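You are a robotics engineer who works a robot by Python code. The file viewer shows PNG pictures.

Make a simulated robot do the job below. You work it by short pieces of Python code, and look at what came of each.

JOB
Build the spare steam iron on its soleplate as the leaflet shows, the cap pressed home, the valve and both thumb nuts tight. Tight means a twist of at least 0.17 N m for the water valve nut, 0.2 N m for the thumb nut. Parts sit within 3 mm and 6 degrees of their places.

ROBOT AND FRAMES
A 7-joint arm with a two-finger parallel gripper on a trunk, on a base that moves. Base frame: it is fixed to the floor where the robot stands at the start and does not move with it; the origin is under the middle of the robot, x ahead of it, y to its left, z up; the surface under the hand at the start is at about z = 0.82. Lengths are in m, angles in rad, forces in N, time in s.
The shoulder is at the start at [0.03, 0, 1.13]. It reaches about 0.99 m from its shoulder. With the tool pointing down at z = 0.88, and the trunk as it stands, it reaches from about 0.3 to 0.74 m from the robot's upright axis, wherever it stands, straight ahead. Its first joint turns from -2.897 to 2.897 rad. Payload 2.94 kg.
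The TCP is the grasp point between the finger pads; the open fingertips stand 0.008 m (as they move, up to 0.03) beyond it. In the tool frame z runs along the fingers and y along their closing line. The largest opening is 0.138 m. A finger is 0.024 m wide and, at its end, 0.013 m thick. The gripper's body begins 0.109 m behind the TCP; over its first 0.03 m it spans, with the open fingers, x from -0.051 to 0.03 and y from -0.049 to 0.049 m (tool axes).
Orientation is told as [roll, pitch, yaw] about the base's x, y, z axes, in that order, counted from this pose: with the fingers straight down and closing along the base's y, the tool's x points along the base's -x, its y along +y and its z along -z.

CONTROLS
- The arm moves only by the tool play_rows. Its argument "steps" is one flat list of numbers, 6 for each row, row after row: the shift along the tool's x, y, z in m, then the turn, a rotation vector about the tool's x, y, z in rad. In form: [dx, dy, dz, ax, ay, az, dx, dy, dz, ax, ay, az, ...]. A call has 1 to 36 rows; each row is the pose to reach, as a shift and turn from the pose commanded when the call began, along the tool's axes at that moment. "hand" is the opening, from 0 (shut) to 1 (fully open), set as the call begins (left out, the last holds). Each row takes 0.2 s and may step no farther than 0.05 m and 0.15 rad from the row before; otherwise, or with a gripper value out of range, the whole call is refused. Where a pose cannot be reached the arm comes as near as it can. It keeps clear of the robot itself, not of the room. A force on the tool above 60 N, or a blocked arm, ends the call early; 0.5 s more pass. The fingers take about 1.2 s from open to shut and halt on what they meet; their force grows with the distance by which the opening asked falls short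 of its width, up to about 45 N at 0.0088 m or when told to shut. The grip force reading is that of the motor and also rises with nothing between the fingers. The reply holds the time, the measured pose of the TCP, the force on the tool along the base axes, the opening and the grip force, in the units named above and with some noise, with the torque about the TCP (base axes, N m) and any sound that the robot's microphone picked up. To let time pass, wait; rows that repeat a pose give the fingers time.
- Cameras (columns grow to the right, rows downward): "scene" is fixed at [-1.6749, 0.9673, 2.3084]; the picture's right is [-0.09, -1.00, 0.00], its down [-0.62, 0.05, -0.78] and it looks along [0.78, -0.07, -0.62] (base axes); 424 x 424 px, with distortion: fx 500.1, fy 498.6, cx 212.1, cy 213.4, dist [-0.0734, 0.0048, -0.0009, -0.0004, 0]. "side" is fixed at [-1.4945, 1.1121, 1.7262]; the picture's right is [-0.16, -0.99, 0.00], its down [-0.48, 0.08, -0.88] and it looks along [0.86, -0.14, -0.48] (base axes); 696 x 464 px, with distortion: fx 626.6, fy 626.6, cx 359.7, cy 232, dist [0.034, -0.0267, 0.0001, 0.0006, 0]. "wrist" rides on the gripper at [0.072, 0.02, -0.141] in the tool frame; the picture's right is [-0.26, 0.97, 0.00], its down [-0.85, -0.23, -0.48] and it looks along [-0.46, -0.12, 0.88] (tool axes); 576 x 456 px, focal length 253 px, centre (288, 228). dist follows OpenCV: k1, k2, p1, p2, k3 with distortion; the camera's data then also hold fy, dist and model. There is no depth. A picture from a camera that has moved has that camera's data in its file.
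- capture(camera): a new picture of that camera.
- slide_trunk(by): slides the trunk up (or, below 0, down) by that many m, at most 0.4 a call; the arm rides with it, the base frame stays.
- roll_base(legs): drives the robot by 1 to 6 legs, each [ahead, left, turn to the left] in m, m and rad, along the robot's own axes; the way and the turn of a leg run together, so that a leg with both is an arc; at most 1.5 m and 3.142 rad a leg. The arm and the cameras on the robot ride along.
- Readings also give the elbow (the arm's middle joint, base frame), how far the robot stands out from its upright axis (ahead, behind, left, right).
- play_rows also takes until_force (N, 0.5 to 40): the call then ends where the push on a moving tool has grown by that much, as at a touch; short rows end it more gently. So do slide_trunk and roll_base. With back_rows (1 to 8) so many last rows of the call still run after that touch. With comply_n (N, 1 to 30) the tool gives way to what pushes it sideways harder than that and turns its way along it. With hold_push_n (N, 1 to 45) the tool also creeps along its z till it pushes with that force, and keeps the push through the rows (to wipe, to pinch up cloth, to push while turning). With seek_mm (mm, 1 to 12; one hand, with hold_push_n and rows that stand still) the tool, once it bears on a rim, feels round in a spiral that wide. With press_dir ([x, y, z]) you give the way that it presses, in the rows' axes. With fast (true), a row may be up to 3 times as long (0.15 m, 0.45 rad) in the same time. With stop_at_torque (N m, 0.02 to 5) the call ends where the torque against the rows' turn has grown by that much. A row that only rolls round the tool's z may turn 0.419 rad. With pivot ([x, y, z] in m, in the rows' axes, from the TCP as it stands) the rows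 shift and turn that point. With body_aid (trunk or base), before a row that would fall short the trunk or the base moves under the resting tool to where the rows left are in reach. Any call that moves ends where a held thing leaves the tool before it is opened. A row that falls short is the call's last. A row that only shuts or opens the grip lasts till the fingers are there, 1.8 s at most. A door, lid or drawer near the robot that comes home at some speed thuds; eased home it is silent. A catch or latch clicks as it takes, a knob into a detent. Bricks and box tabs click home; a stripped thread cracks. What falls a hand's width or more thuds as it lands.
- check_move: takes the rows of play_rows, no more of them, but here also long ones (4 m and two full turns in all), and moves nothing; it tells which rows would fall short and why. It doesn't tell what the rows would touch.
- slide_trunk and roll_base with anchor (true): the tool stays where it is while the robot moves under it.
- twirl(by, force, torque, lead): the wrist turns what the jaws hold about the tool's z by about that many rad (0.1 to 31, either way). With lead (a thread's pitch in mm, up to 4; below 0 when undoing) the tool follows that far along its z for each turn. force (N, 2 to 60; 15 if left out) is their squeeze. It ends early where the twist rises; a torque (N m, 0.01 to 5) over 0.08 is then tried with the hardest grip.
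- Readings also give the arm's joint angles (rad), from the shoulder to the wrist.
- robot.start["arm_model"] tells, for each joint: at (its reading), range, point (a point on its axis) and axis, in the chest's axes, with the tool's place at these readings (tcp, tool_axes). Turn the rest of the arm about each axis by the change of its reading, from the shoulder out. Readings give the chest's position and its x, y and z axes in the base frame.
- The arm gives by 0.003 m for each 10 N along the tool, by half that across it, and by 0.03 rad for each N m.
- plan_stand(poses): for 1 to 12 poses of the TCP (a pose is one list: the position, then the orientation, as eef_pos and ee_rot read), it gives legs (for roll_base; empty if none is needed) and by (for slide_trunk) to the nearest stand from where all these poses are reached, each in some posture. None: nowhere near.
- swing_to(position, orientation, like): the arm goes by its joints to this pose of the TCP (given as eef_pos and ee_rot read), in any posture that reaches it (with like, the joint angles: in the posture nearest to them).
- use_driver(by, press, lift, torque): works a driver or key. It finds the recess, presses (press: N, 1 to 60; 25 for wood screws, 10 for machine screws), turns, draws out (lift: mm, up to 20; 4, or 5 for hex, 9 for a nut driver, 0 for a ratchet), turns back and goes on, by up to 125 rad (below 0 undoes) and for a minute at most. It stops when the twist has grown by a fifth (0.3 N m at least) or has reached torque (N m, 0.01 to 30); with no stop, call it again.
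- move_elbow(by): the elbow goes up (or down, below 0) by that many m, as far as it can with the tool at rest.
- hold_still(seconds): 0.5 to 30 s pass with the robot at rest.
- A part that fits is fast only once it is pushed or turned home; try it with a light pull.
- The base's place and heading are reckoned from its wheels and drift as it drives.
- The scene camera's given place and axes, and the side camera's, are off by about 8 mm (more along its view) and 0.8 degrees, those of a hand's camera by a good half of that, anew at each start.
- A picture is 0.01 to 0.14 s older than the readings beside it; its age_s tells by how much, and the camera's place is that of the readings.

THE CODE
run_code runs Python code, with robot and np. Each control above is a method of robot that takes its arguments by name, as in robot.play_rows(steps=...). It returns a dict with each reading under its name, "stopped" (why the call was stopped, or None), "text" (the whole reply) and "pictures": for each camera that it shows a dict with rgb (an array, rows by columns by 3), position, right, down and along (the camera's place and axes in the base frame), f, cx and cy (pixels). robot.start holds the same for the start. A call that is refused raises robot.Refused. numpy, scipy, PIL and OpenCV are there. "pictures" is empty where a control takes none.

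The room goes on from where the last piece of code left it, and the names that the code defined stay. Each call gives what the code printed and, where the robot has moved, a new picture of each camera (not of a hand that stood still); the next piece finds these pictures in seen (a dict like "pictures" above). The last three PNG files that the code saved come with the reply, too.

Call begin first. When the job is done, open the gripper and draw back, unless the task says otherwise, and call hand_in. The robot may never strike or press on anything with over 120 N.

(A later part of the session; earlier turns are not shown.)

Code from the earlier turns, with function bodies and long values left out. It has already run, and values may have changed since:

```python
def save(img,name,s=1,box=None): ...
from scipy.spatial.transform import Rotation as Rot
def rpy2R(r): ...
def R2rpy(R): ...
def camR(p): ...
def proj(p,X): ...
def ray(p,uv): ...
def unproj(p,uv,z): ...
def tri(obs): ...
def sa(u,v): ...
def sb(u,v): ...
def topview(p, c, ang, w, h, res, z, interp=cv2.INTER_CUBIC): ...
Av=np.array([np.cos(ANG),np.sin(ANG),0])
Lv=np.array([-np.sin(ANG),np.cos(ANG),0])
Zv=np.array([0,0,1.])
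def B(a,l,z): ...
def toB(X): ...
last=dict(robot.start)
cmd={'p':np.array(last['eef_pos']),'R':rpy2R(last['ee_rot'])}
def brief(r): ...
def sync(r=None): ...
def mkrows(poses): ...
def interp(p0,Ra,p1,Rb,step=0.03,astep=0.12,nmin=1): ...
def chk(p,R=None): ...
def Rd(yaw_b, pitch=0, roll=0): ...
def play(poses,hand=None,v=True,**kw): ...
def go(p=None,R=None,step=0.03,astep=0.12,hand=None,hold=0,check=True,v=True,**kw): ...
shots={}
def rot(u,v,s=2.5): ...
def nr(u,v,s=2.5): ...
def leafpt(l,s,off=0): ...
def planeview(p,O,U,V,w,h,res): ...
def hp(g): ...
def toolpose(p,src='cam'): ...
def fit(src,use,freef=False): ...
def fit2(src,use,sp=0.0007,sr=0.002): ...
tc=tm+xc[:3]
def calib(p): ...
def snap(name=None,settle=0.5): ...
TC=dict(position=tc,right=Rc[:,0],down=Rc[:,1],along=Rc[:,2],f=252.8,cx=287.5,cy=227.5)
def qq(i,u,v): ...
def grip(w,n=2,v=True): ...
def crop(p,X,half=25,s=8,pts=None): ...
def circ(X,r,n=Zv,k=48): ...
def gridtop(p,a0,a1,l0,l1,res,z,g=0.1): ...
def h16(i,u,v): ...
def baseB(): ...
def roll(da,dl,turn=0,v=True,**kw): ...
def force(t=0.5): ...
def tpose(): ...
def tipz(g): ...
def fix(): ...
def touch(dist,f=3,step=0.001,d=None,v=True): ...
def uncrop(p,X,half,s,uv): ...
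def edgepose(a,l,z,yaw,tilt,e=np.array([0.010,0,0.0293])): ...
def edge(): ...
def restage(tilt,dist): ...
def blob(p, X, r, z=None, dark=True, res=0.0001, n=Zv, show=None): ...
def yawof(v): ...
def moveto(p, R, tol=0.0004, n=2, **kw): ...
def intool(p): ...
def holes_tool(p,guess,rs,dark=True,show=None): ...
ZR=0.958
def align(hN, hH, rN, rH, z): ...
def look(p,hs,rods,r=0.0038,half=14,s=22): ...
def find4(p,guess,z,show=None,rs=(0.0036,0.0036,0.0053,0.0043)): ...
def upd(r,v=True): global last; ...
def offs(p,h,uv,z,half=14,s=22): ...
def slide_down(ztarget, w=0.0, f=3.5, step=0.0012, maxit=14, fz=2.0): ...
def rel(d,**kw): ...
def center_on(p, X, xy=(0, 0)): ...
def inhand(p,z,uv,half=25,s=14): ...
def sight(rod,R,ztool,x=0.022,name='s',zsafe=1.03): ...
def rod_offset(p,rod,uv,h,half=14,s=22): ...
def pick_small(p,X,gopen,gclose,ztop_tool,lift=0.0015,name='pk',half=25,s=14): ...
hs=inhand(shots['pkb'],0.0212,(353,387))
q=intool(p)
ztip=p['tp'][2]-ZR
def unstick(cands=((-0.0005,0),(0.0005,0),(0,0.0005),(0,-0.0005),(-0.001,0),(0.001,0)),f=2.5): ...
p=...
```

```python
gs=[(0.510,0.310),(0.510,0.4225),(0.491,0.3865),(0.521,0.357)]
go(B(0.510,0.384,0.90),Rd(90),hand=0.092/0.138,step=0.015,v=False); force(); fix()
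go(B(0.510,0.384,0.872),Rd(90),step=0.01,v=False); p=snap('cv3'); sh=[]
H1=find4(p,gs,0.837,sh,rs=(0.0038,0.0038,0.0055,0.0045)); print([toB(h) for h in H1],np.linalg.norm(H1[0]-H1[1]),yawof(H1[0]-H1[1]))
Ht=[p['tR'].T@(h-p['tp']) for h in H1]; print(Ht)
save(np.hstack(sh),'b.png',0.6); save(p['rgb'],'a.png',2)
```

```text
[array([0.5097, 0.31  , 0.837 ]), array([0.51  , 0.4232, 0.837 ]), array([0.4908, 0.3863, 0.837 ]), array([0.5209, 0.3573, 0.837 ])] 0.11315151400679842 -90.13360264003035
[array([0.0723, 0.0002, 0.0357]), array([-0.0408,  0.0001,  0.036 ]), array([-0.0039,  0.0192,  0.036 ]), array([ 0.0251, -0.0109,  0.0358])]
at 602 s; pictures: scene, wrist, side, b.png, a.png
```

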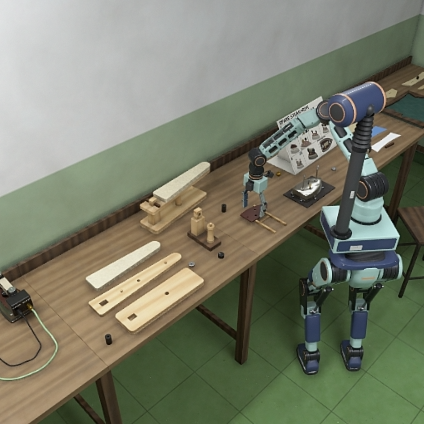

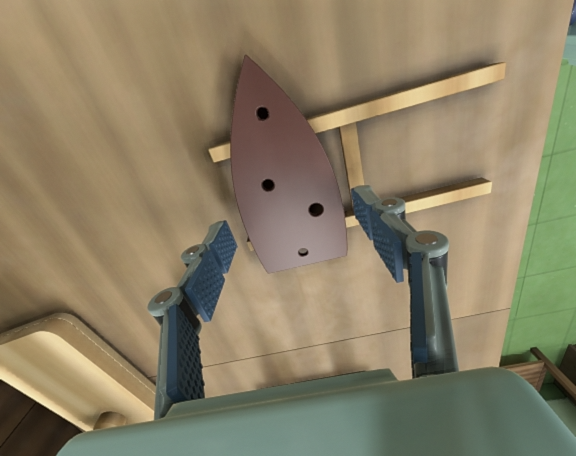

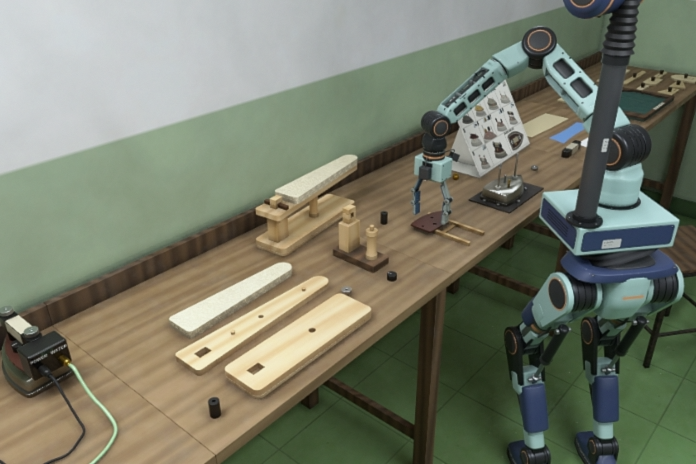

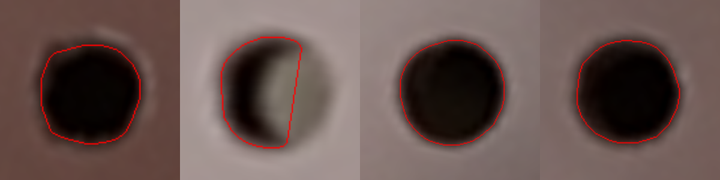

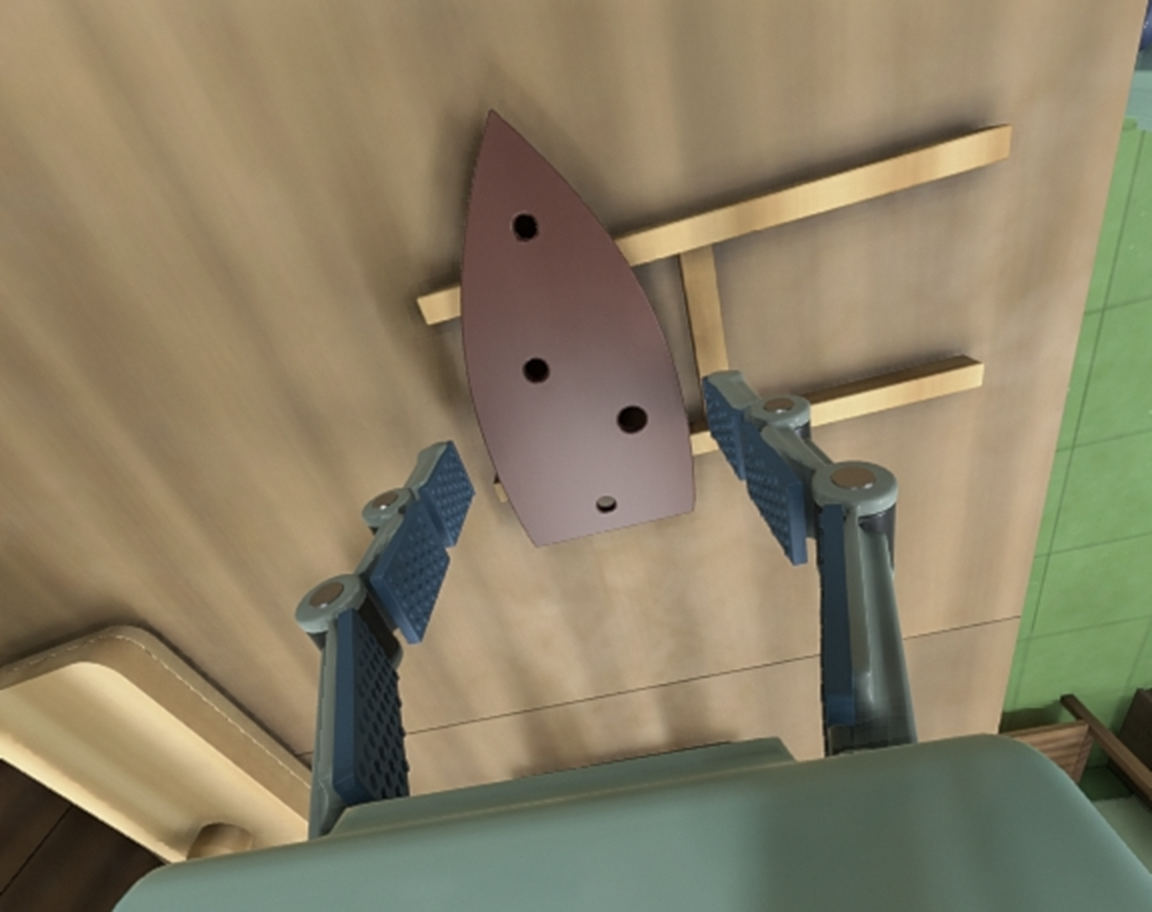

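```python
r=touch(0.017,f=3,step=0.001)
if not r['stopped']:
    grip(0.070,n=3); snap('cv4'); rel(0.02*Zv,step=0.004); p=snap('cv5'); print(last['mean force'])
    zt=0.0185; sh=[]
    G=[(0.0723,0,zt),(-0.040,0,zt),(-0.0039,0.019,zt),(0.0251,-0.011,zt)]
    for k in ('cv4','cv5'):
        hs4=holes_tool(shots[k],G,[0.0038,0.0038,0.0055,0.0045],show=sh); print([h[0] for h in hs4],np.linalg.norm(hs4[0][0]-hs4[1][0]),np.linalg.norm(hs4[0][0]-hs4[2][0]),toB(shots[k]['tp']))
    save(np.vstack([np.hstack(sh[:4]),np.hstack(sh[4:])]),'b.png',0.6)
```

```text
no touch, at [0.51   0.3822 0.8545] F [0.9, -0.7, -0.9] M [0.02, 0.03, 0.0] gap 0.0918 []
t=606.6 B [0.5101 0.3831 0.8547] rpy [ 0.001 -0.007  2.27 ] F [0.4, -0.6, 0.5] M [-0.01, 0.02, 0.03] gap 0.0794 gf 41.3 stop: None
   > mean force: [-0.02, -0.42, 0.21]
   > joints allow a turn about the tool's z of: [4.887, -2.618]
[0.05, -0.15, -0.55]
[array([ 0.0714, -0.0002,  0.0185]), array([-0.0419, -0.0007,  0.0185]), array([-0.0051,  0.0187,  0.0185]), array([ 0.024 , -0.0115,  0.0185])] 0.11325368089931334 0.07875759851958604 [0.5098 0.3827 0.8554]
[array([ 0.0712, -0.0002,  0.0185]), array([-0.042 , -0.0007,  0.0185]), array([-0.0051,  0.0187,  0.0185]), array([ 0.024 , -0.0115,  0.0185])] 0.11321573233452407 0.0786407292563465 [0.5103 0.3825 0.875 ]
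at 609 s; pictures: scene, wrist, side, b.png
```

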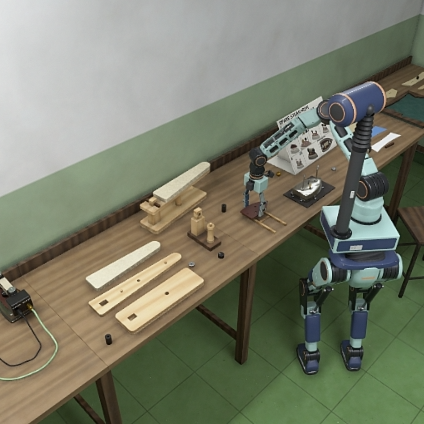

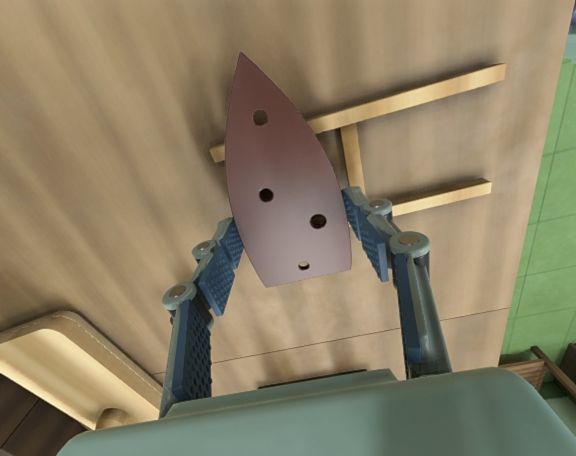

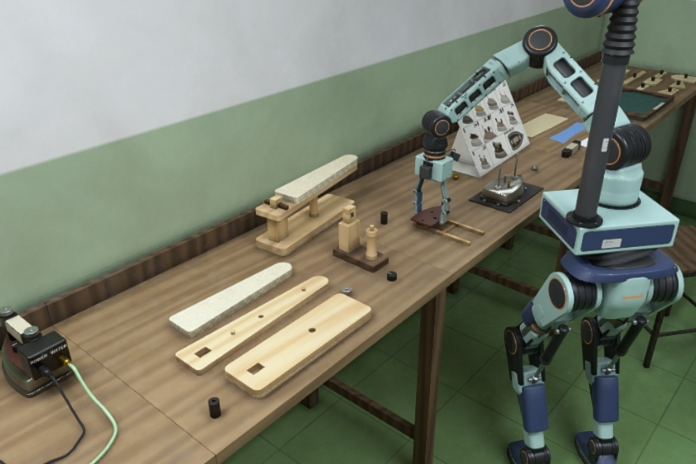

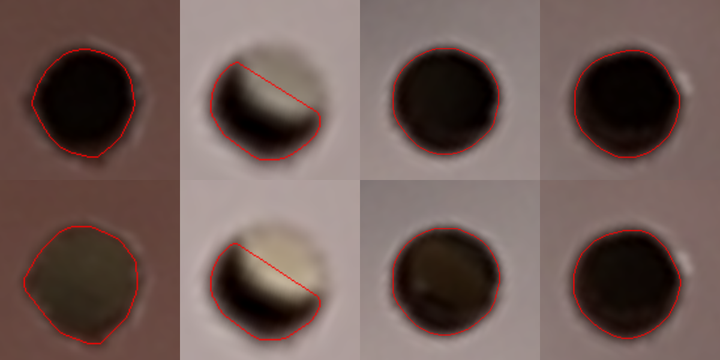

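```python
hN,hH=np.array([0.0713,-0.0002,0.0185]),np.array([-0.0412,-0.0006,0.0185])
rN=B(0.4408,-0.0144,ZR); rH=B(0.4402,0.0981,ZR)
go(B(0.50,0.37,1.02),step=0.02,v=False)
pt,R=align(hN,hH,rN,rH,ZR+0.0075)
go(np.array([pt[0],pt[1],1.02]),R,step=0.025,v=False); force(); fix()
go(pt+0.005*Zv,R,step=0.008,v=False); touch(0.005,f=2.5); p=snap('ins9'); print(toB(p['tp']),toB(pt),last['mean force'])
save(look(p,[hN,hH],[rN,rH]),'a.png')
```

```text
no touch, at [0.4401 0.0568 0.9835] F [-0.4, -0.2, -0.8] M [-0.01, 0.01, 0.0] gap 0.0794 []
[0.4402 0.0568 0.9837] [0.44   0.0569 0.984 ] [0.07, -0.57, -1.14]
at 618 s; pictures: scene, wrist, side, a.png
```

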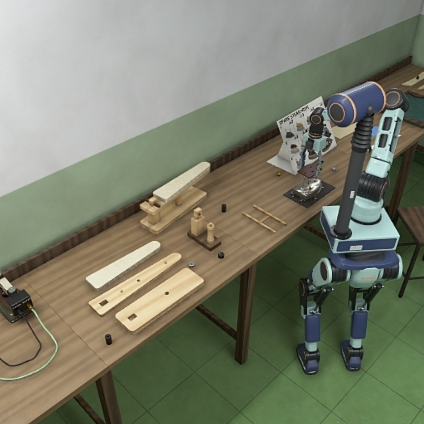

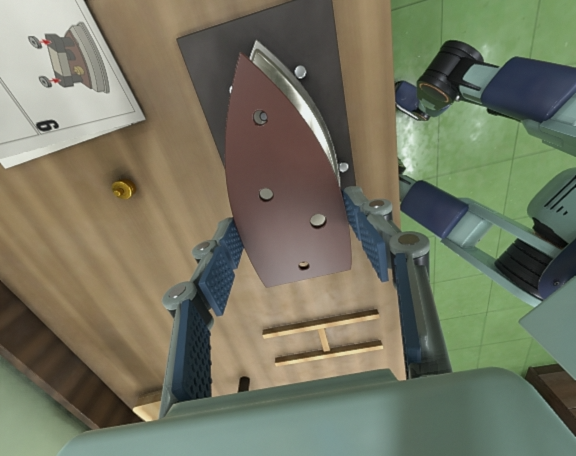

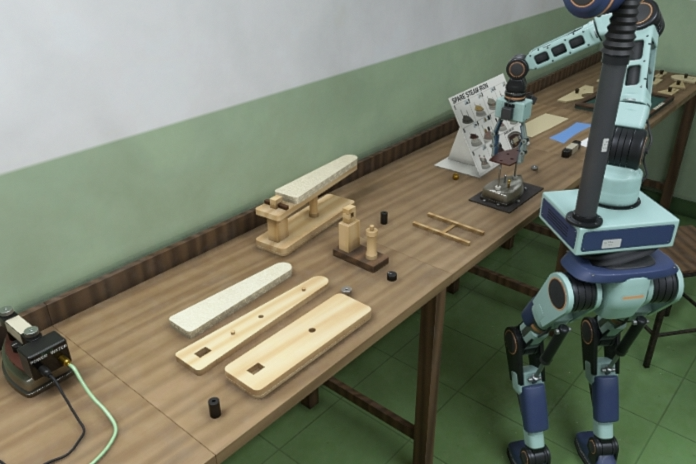

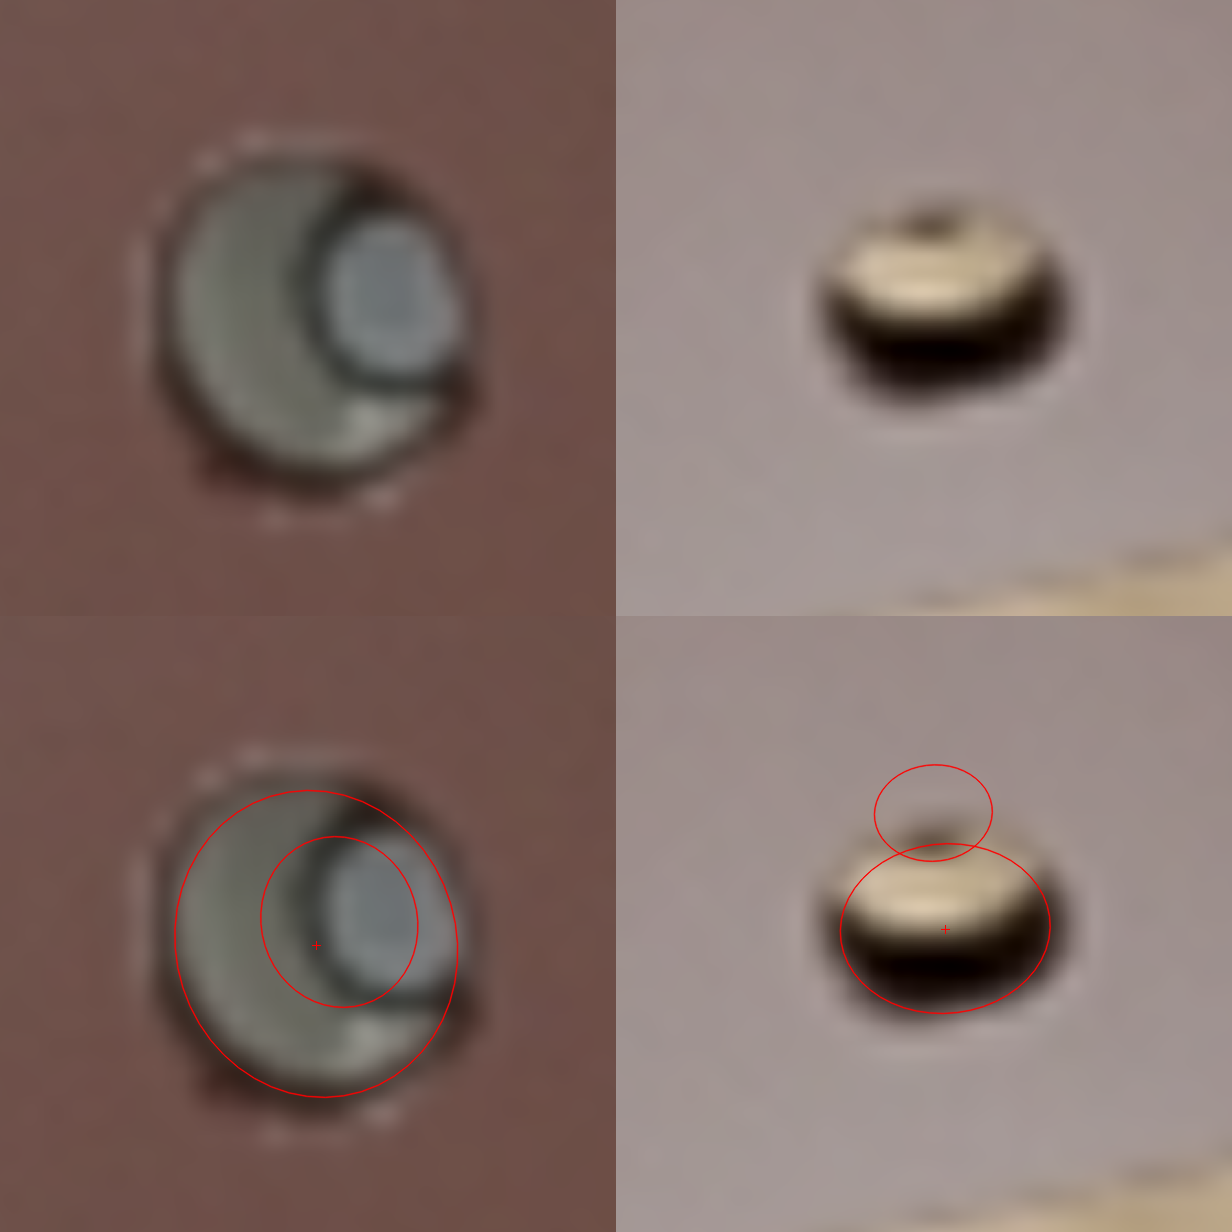

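```python
def shift2(hN,hH,dN,dH):
    # move so that the tool-frame points hN,hH shift by dN,dH (tool axes, level)
    a=(dN[1]-dH[1])/(hN[0]-hH[0]); m=(hN+hH)/2; dm=np.array([(dN[0]+dH[0])/2,(dN[1]+dH[1])/2,0])
    R2=cmd['R']@Rot.from_euler('z',a).as_matrix(); go(cmd['p']+cmd['R']@(m+dm)-R2@m,R2,v=False,check=False)
dN=p['tR'].T@offs(p,hN,(397,300),ZR); print(dN)
shift2(hN,hH,dN,np.array([dN[0],0,0])); rel(-0.001*Zv); p=snap('ins10')
save(look(p,[hN,hH],[rN,rH]),'a.png')
```

```text
[-0.0003  0.0016 -0.    ]
at 619 s; pictures: scene, wrist, side, a.png
```

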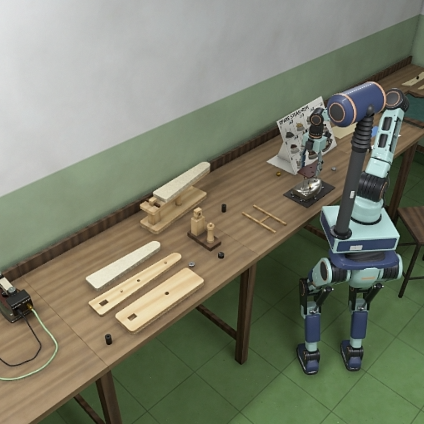

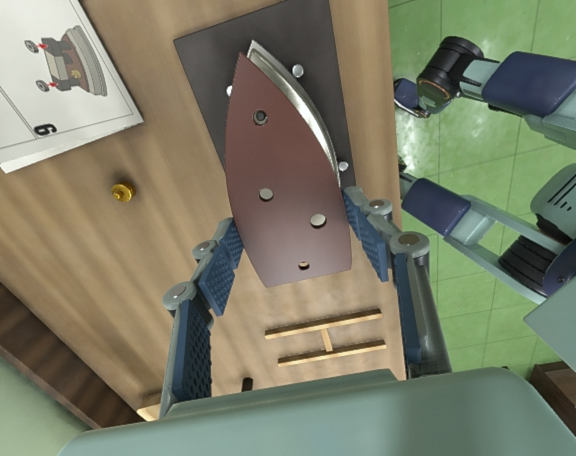

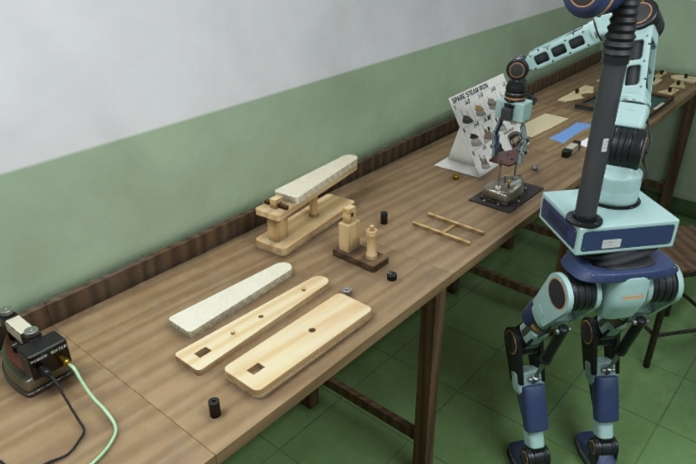

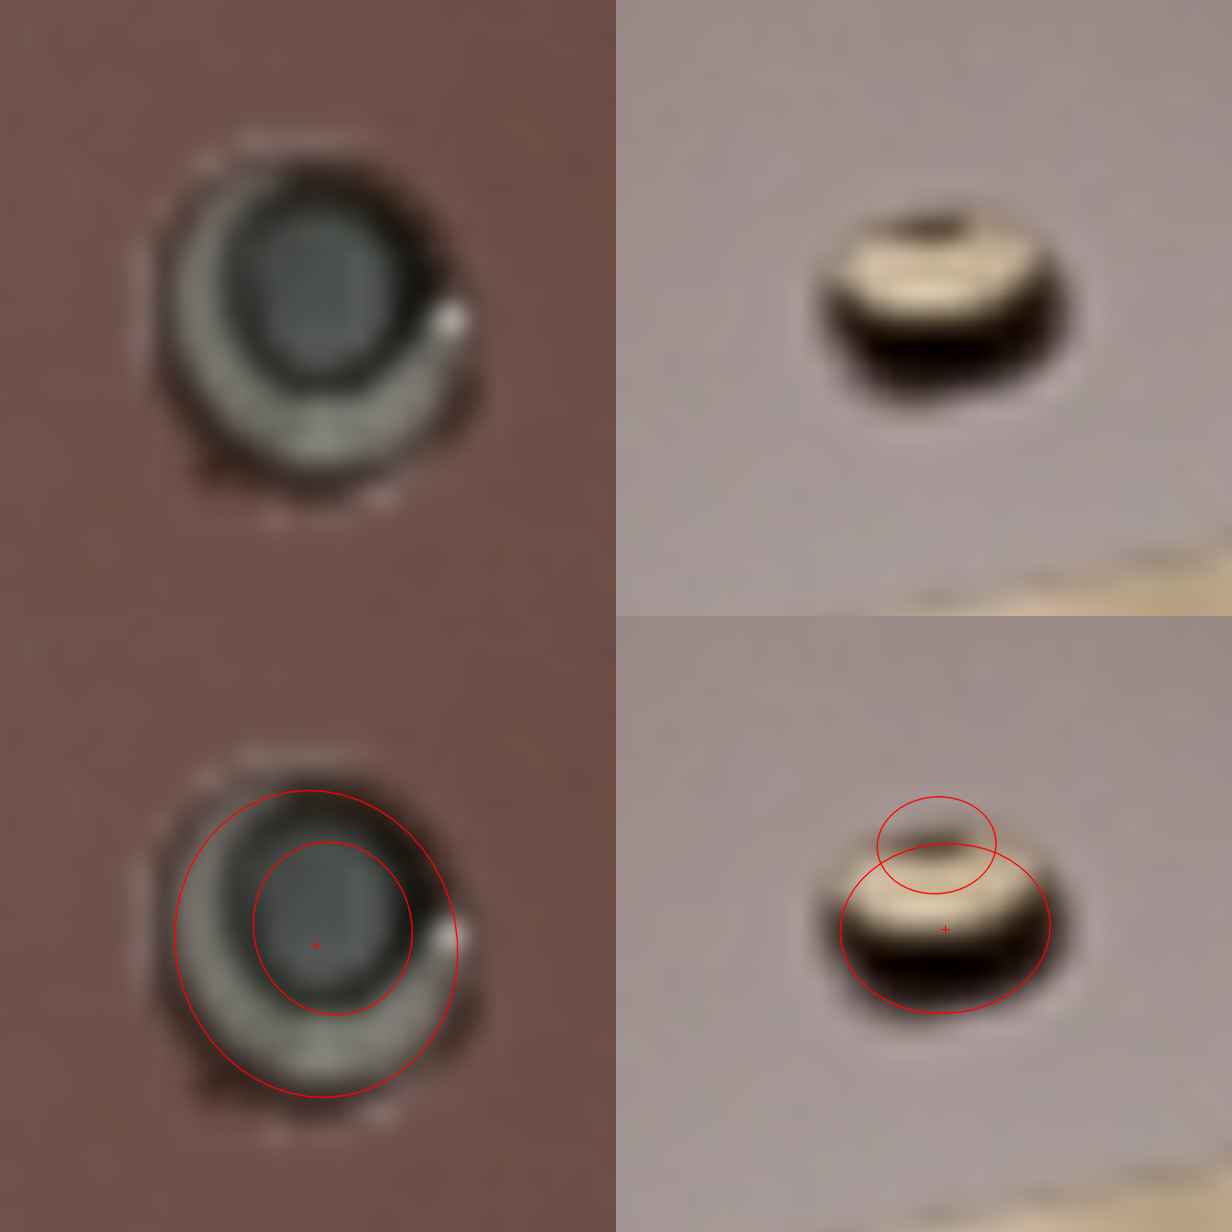

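```python
rel(cmd['R']@np.array([0.0003,-0.0001,0]),check=False)
r=touch(0.014,f=3,step=0.0007); p=snap('ins11'); print(last['mean force'])
save(look(p,[hN,hH],[rN,rH],half=20,s=12)[:480],'b.png')
if p['tp'][2]<0.978: print(slide_down(0.893,w=0.6))
p=snap('ins12'); print(toB(p['tp']),last['mean force'],last['moment']); save(p['rgb'],'a.png',2)
```

```text
no touch, at [0.4398 0.0576 0.969 ] F [0.2, -0.4, -0.7] M [0.01, 0.03, 0.03] gap 0.0794 []
[0.11, -0.26, -0.8]
  z 0.9694 F [ 0.07 -0.14 -0.47]
  z 0.9486 F [ 0.11 -0.02 -0.82]
  z 0.9280 F [ 0.4  -0.14 -0.62]
  z 0.9079 F [-0.56 -0.25 -0.81]
  z 0.8996 F [ 0.37 -0.38  2.85]
bears
[0.439  0.0568 0.8993] [0.79, -0.38, 2.81] [0.05, 0.05, 0.02]
at 643 s; pictures: scene, wrist, side, b.png, a.png
```

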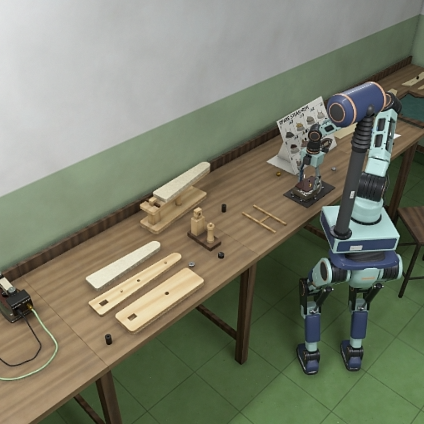

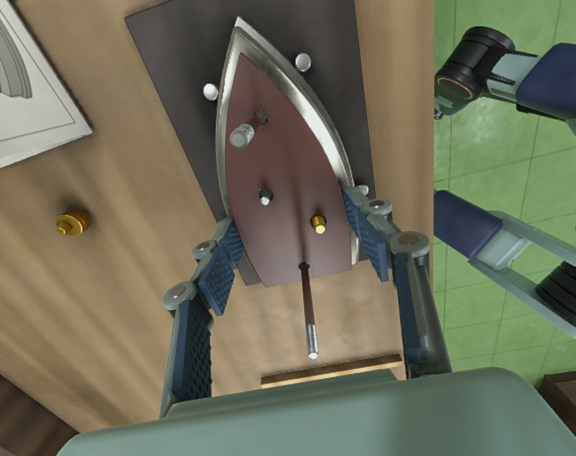

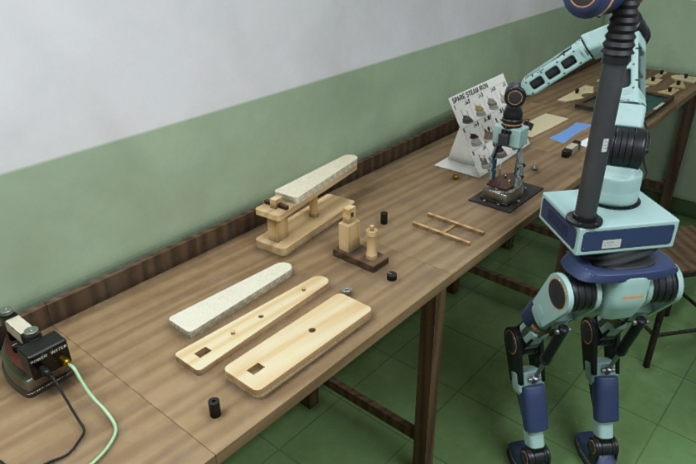

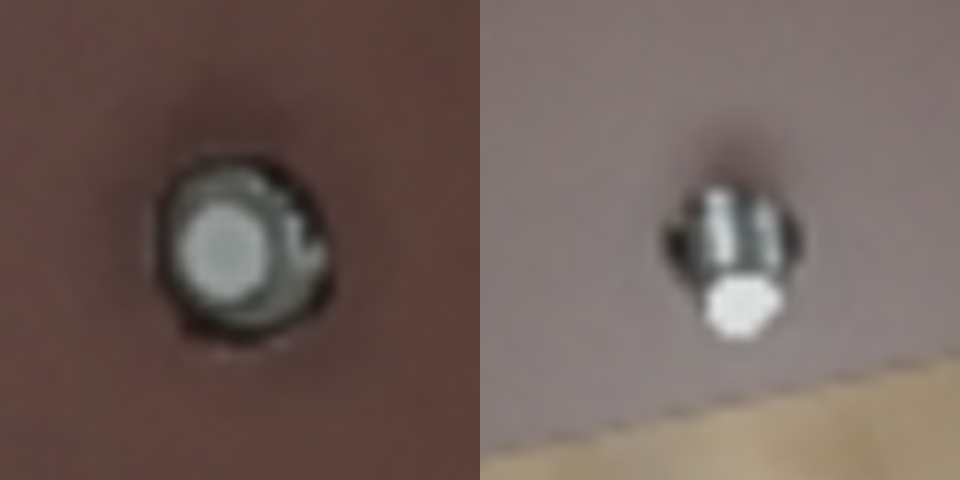

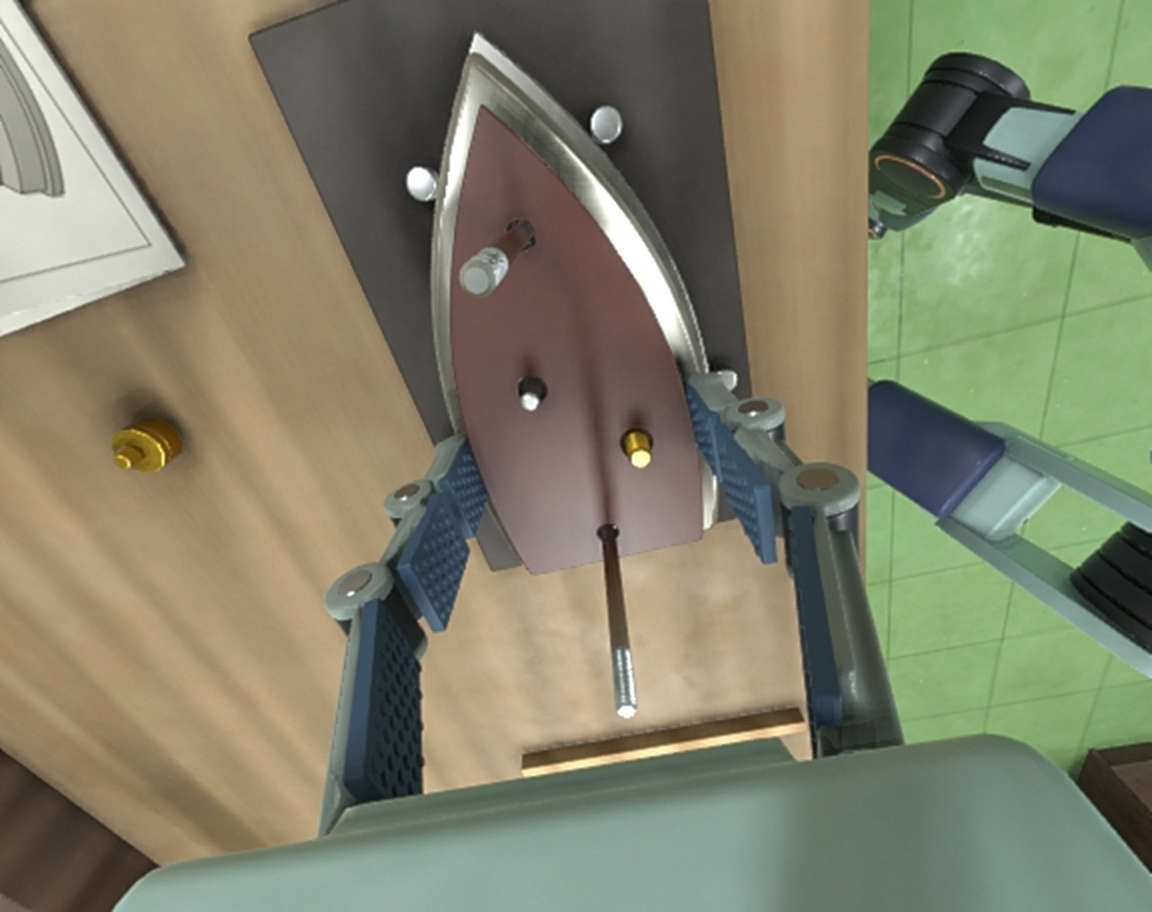

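```python
grip(0.10,v=False); go(cmd['p']+0.13*Zv,step=0.015,v=False); snap('after_cover')
def unproj_x(uv,x):
    v=ray(TC,uv); return tc+v*(x-tc[0])/v[0]
for nm,(u,v) in dict(dist_c=(512,235),dist_out=(545,240),mid_c=(550,322),mid_out=(598,335),tip_out=(490,195),L_dist_c=(283,290),L_dist_out=(250,305),L_mid_c=(245,392),L_mid_out=(205,410)).items():
    print(nm,[unproj_x((130+(u+0.5)/2.5-0.5,120+(v+0.5)/2.5-0.5),x) for x in (0.012,0.016)])
go(B(0.55,0.06,1.03),Rd(0),hand=0.045/0.138,v=False); force(); fix()
Xv=B(0.643,0.028,0.835)
go(B(0.64,0.04,0.92),Rd(0),v=False); snap('v0')
go(B(0.61,0.05,0.88),Rd(0,45),v=False); snap('v1')
go(B(0.62,0.05,0.93),Rd(0,0),v=False)
save(np.hstack([crop(shots[k],Xv,40,10,[Xv]) for k in ('v0','v1')]),'b.png')
```

```text
dist_c [array([ 0.012,  0.029, -0.01 ]), array([ 0.016 ,  0.0284, -0.0179])]
dist_out [array([ 0.012 ,  0.0354, -0.0163]), array([ 0.016 ,  0.0344, -0.0238])]
mid_c [array([ 0.012 ,  0.0295, -0.0476]), array([ 0.016 ,  0.0288, -0.0532])]
mid_out [array([ 0.012 ,  0.0363, -0.0544]), array([ 0.016 ,  0.0352, -0.0597])]
tip_out [array([0.012 , 0.0275, 0.0163]), array([0.016 , 0.027 , 0.0069])]
L_dist_c [array([ 0.012 , -0.028 , -0.0096]), array([ 0.016 , -0.0253, -0.0175])]
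L_dist_out [array([ 0.012 , -0.0359, -0.0132]), array([ 0.016 , -0.0327, -0.0209])]
L_mid_c [array([ 0.012 , -0.0297, -0.048 ]), array([ 0.016 , -0.0269, -0.0536])]
L_mid_out [array([ 0.012 , -0.0372, -0.0508]), array([ 0.016 , -0.034 , -0.0563])]
at 657 s; pictures: scene, wrist, side, b.png
```

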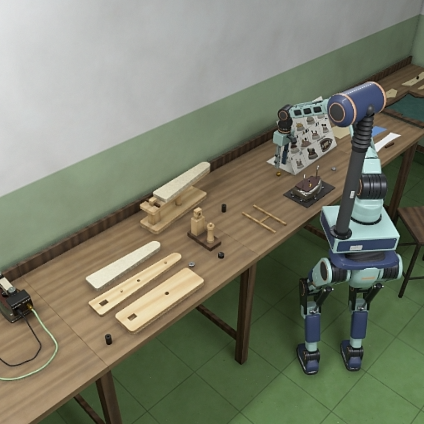

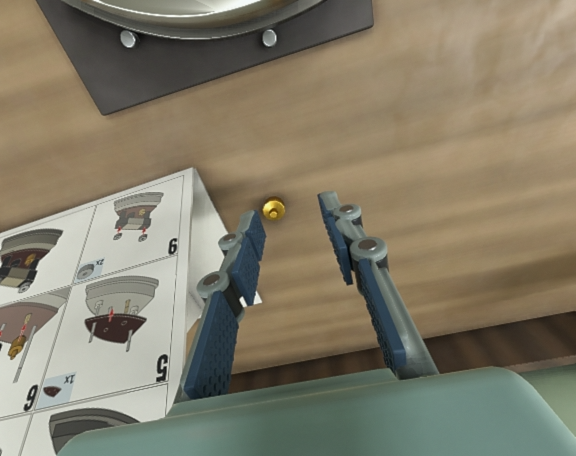

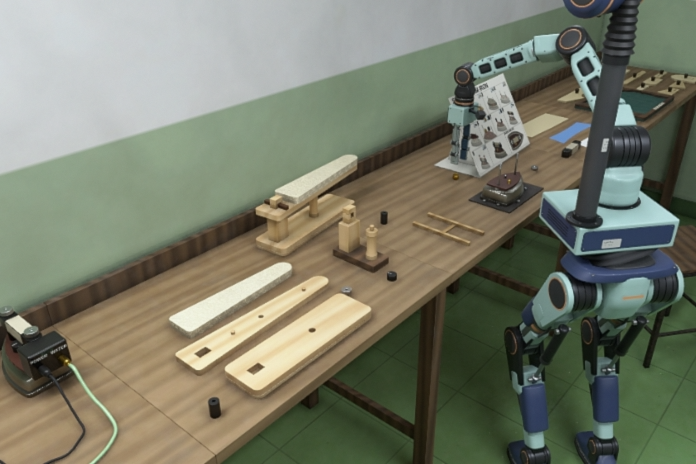

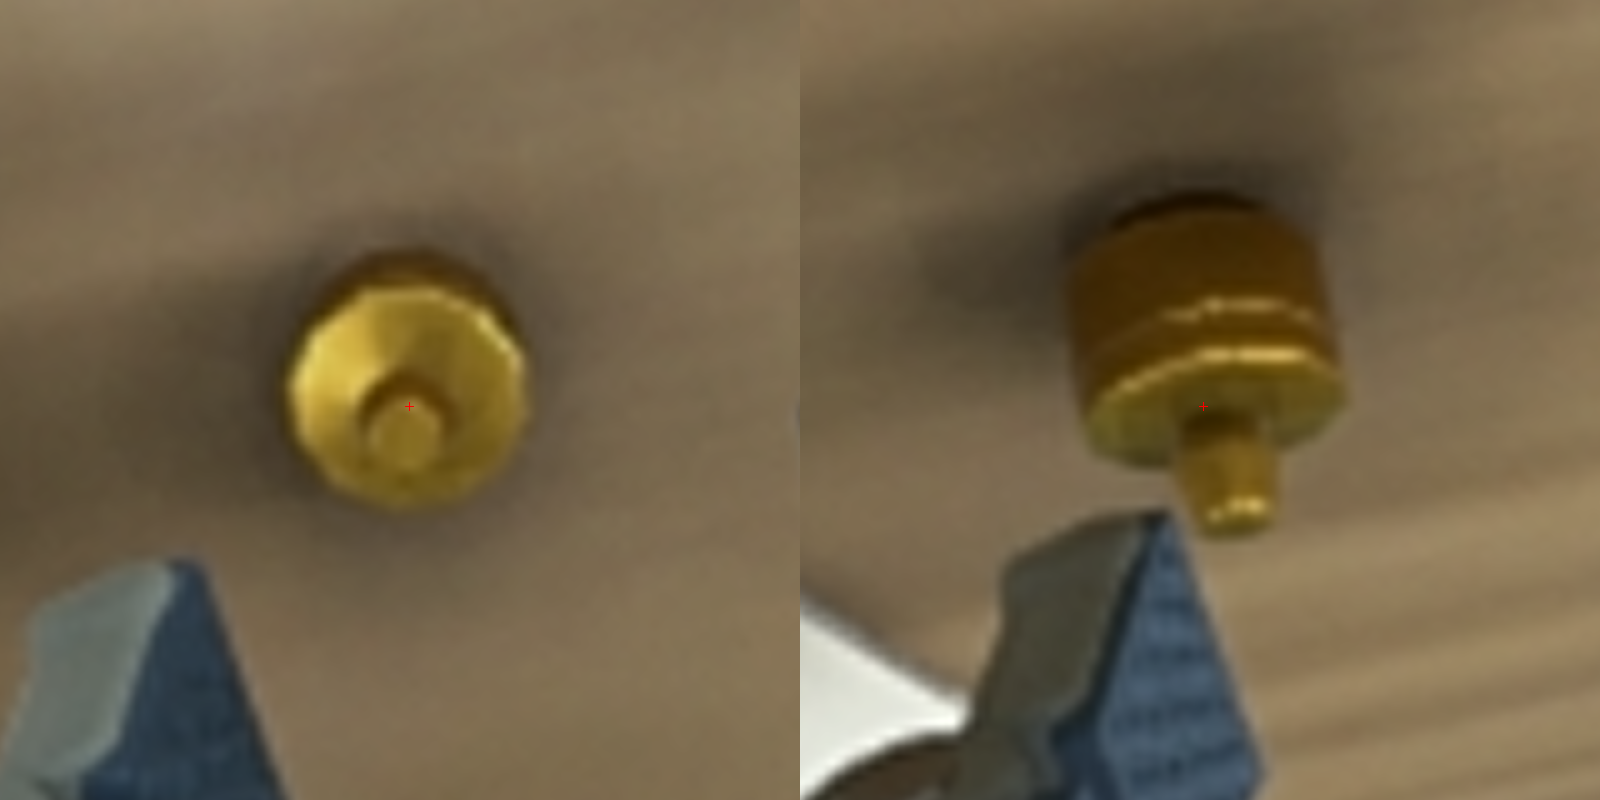

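```python
Xb,e=tri([(shots['v0'],uncrop(shots['v0'],Xv,40,10,(408,398))),(shots['v1'],uncrop(shots['v1'],Xv,40,10,(417,408)))]); print(toB(Xb),e)
Xn,e=tri([(shots['v0'],uncrop(shots['v0'],Xv,40,10,(406,438))),(shots['v1'],uncrop(shots['v1'],Xv,40,10,(437,520)))]); print(toB(Xn),e)
go(B(0.62,0.05,0.95),Rd(90),v=False); force(); fix()
go(np.array([Xb[0],Xb[1],0.89]),Rd(90),step=0.012,v=False); p=snap('v2')
save(np.hstack([crop(p,Xb,25,14),crop(p,Xb,25,14,[circ(Xb,0.012),circ(Xn,0.0033),circ(Xb-0.015*Zv,0.012)])]),'b.png')
```

```text
[0.6419 0.0288 0.836 ] [array([ 0.6, -0.1]), array([-0.6,  0.2])]
[0.642  0.0289 0.8461] [array([ 0.5, -0.1]), array([-0.6,  0.1])]
at 663 s; pictures: scene, wrist, side, b.png
```

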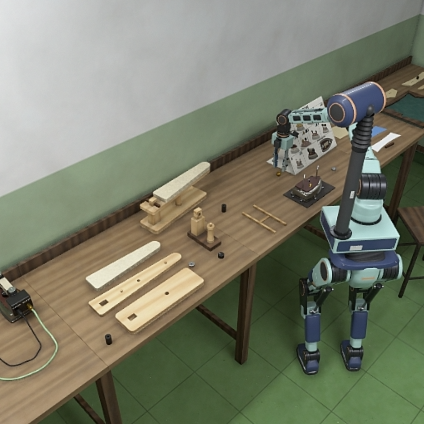

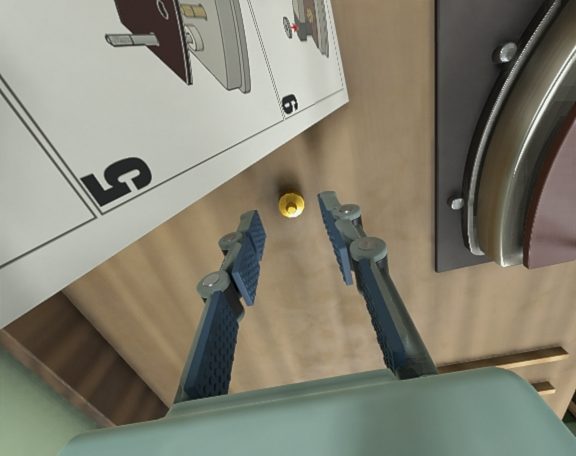

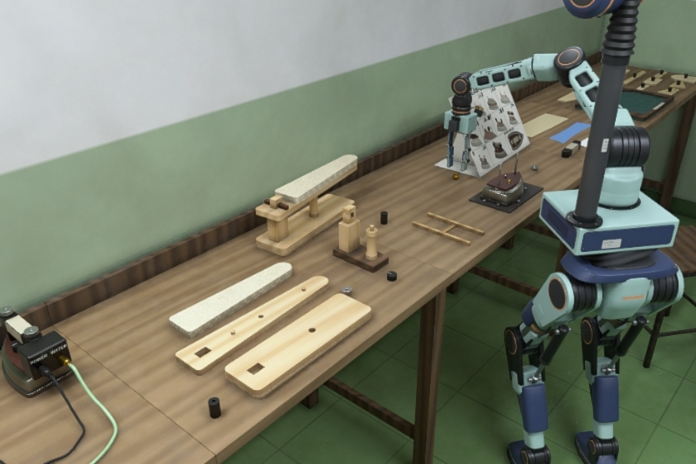

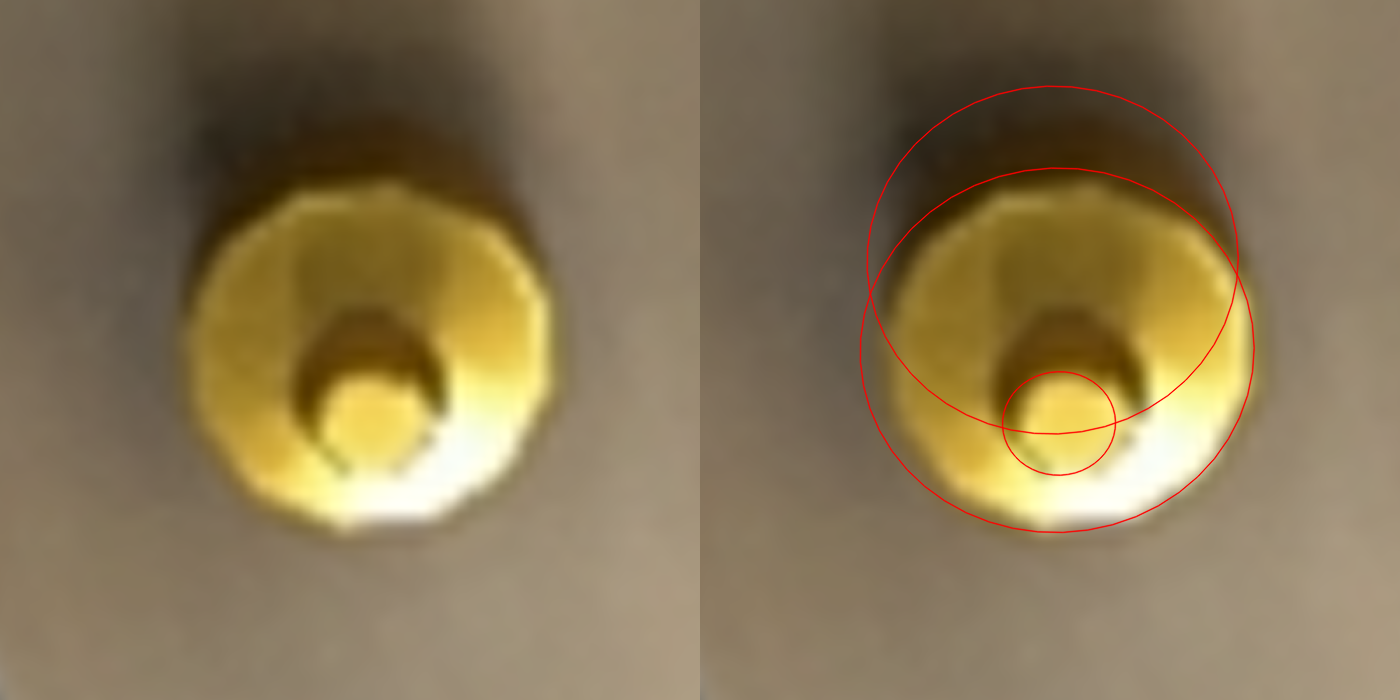

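```python
Xs=unproj(p,uncrop(p,Xb,25,14,(371,358)),0.836)
pick_small(p,Xs,0.036,0.015,0.017,lift=0.003)
```

```text
shift [-0.002   0.0025  0.    ]
TOUCH stopped in row 12: the force on the tool at [0.6416 0.0312 0.8491] F [0.2, -0.5, 0.5] M [0.02, -0.04, -0.03] gap 0.036 []
t=670.4 B [0.6412 0.0325 0.8529] rpy [0.004 0.001 2.265] F [-0.1, 0.4, -1.1] M [0.04, 0.0, 0.02] gap 0.0227 gf 34.2 stop: None
   > mean force: [-0.2, 0.01, 0.0]
   > joints allow a turn about the tool's z of: [5.411, -1.745]
at 673 s; pictures: scene, wrist, side, a.png
```

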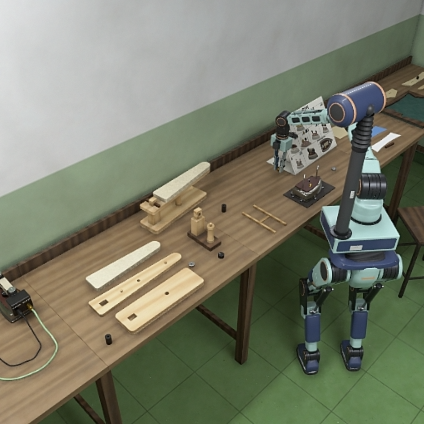

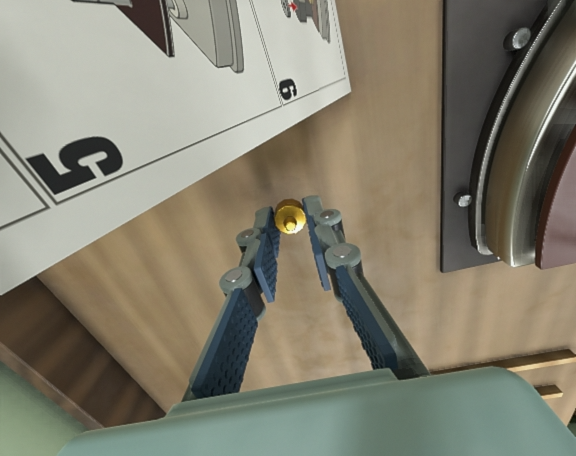

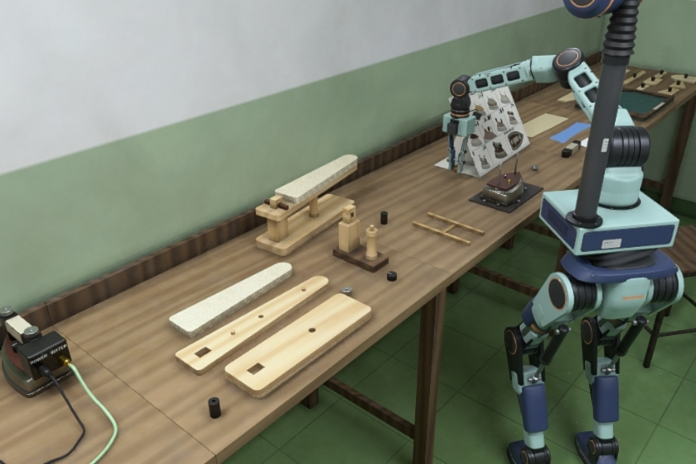

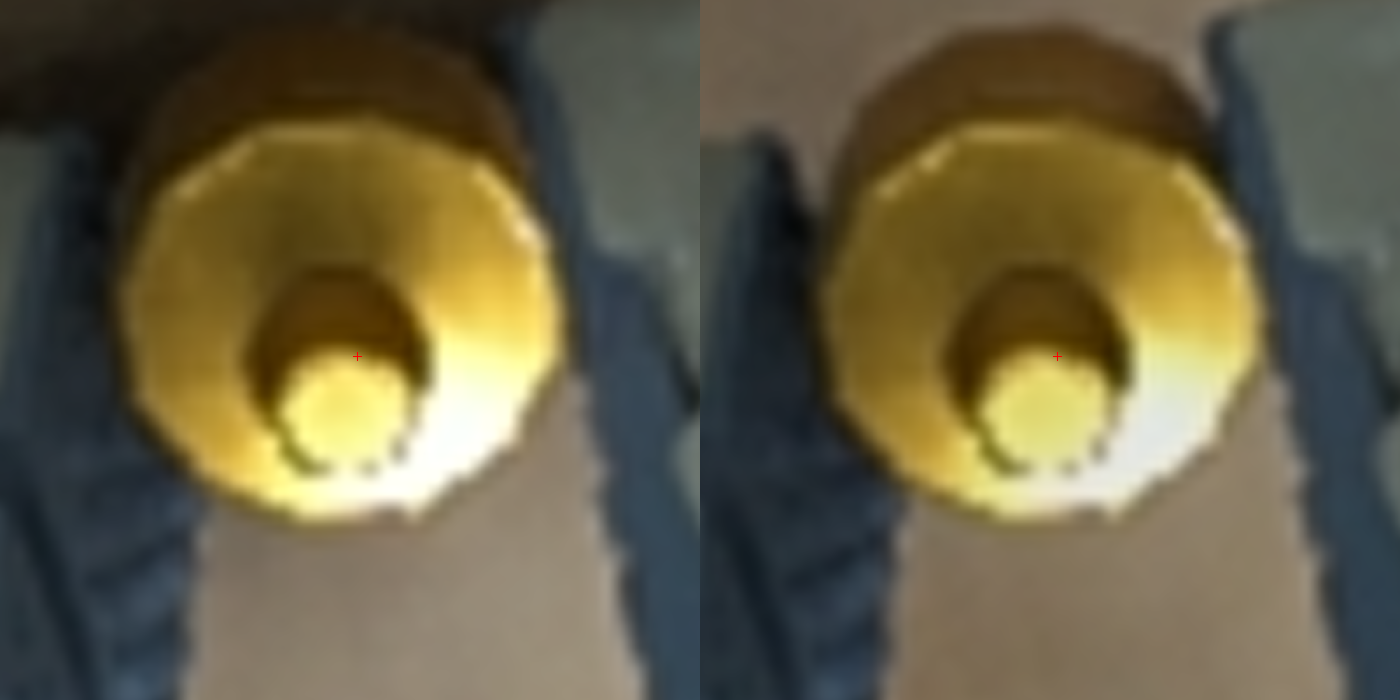

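```python
hs=inhand(shots['pkb'],0.017,(341,324)); print(hs)
rel(0.06*Zv-0.03*Av+0.01*Lv,step=0.015); go(B(0.52,0.06,1.03),Rd(20),v=False); force(); fix()
ax=(rN-rH)/np.linalg.norm(rN-rH); sd=np.cross(Zv,ax)
bS=rH+0.0361*ax-0.019*sd; bS[2]=0.893; sS=rH+0.0654*ax+0.0111*sd; sS[2]=0.892; print(toB(bS),toB(sS))
p=sight(bS,Rd(-73),0.040,x=0.024)
```

```text
[ 0.002  -0.0003  0.017 ]
[0.4214 0.0619 0.893 ] [0.4516 0.0328 0.892 ]
at 683 s; pictures: scene, wrist, side, a.png
```

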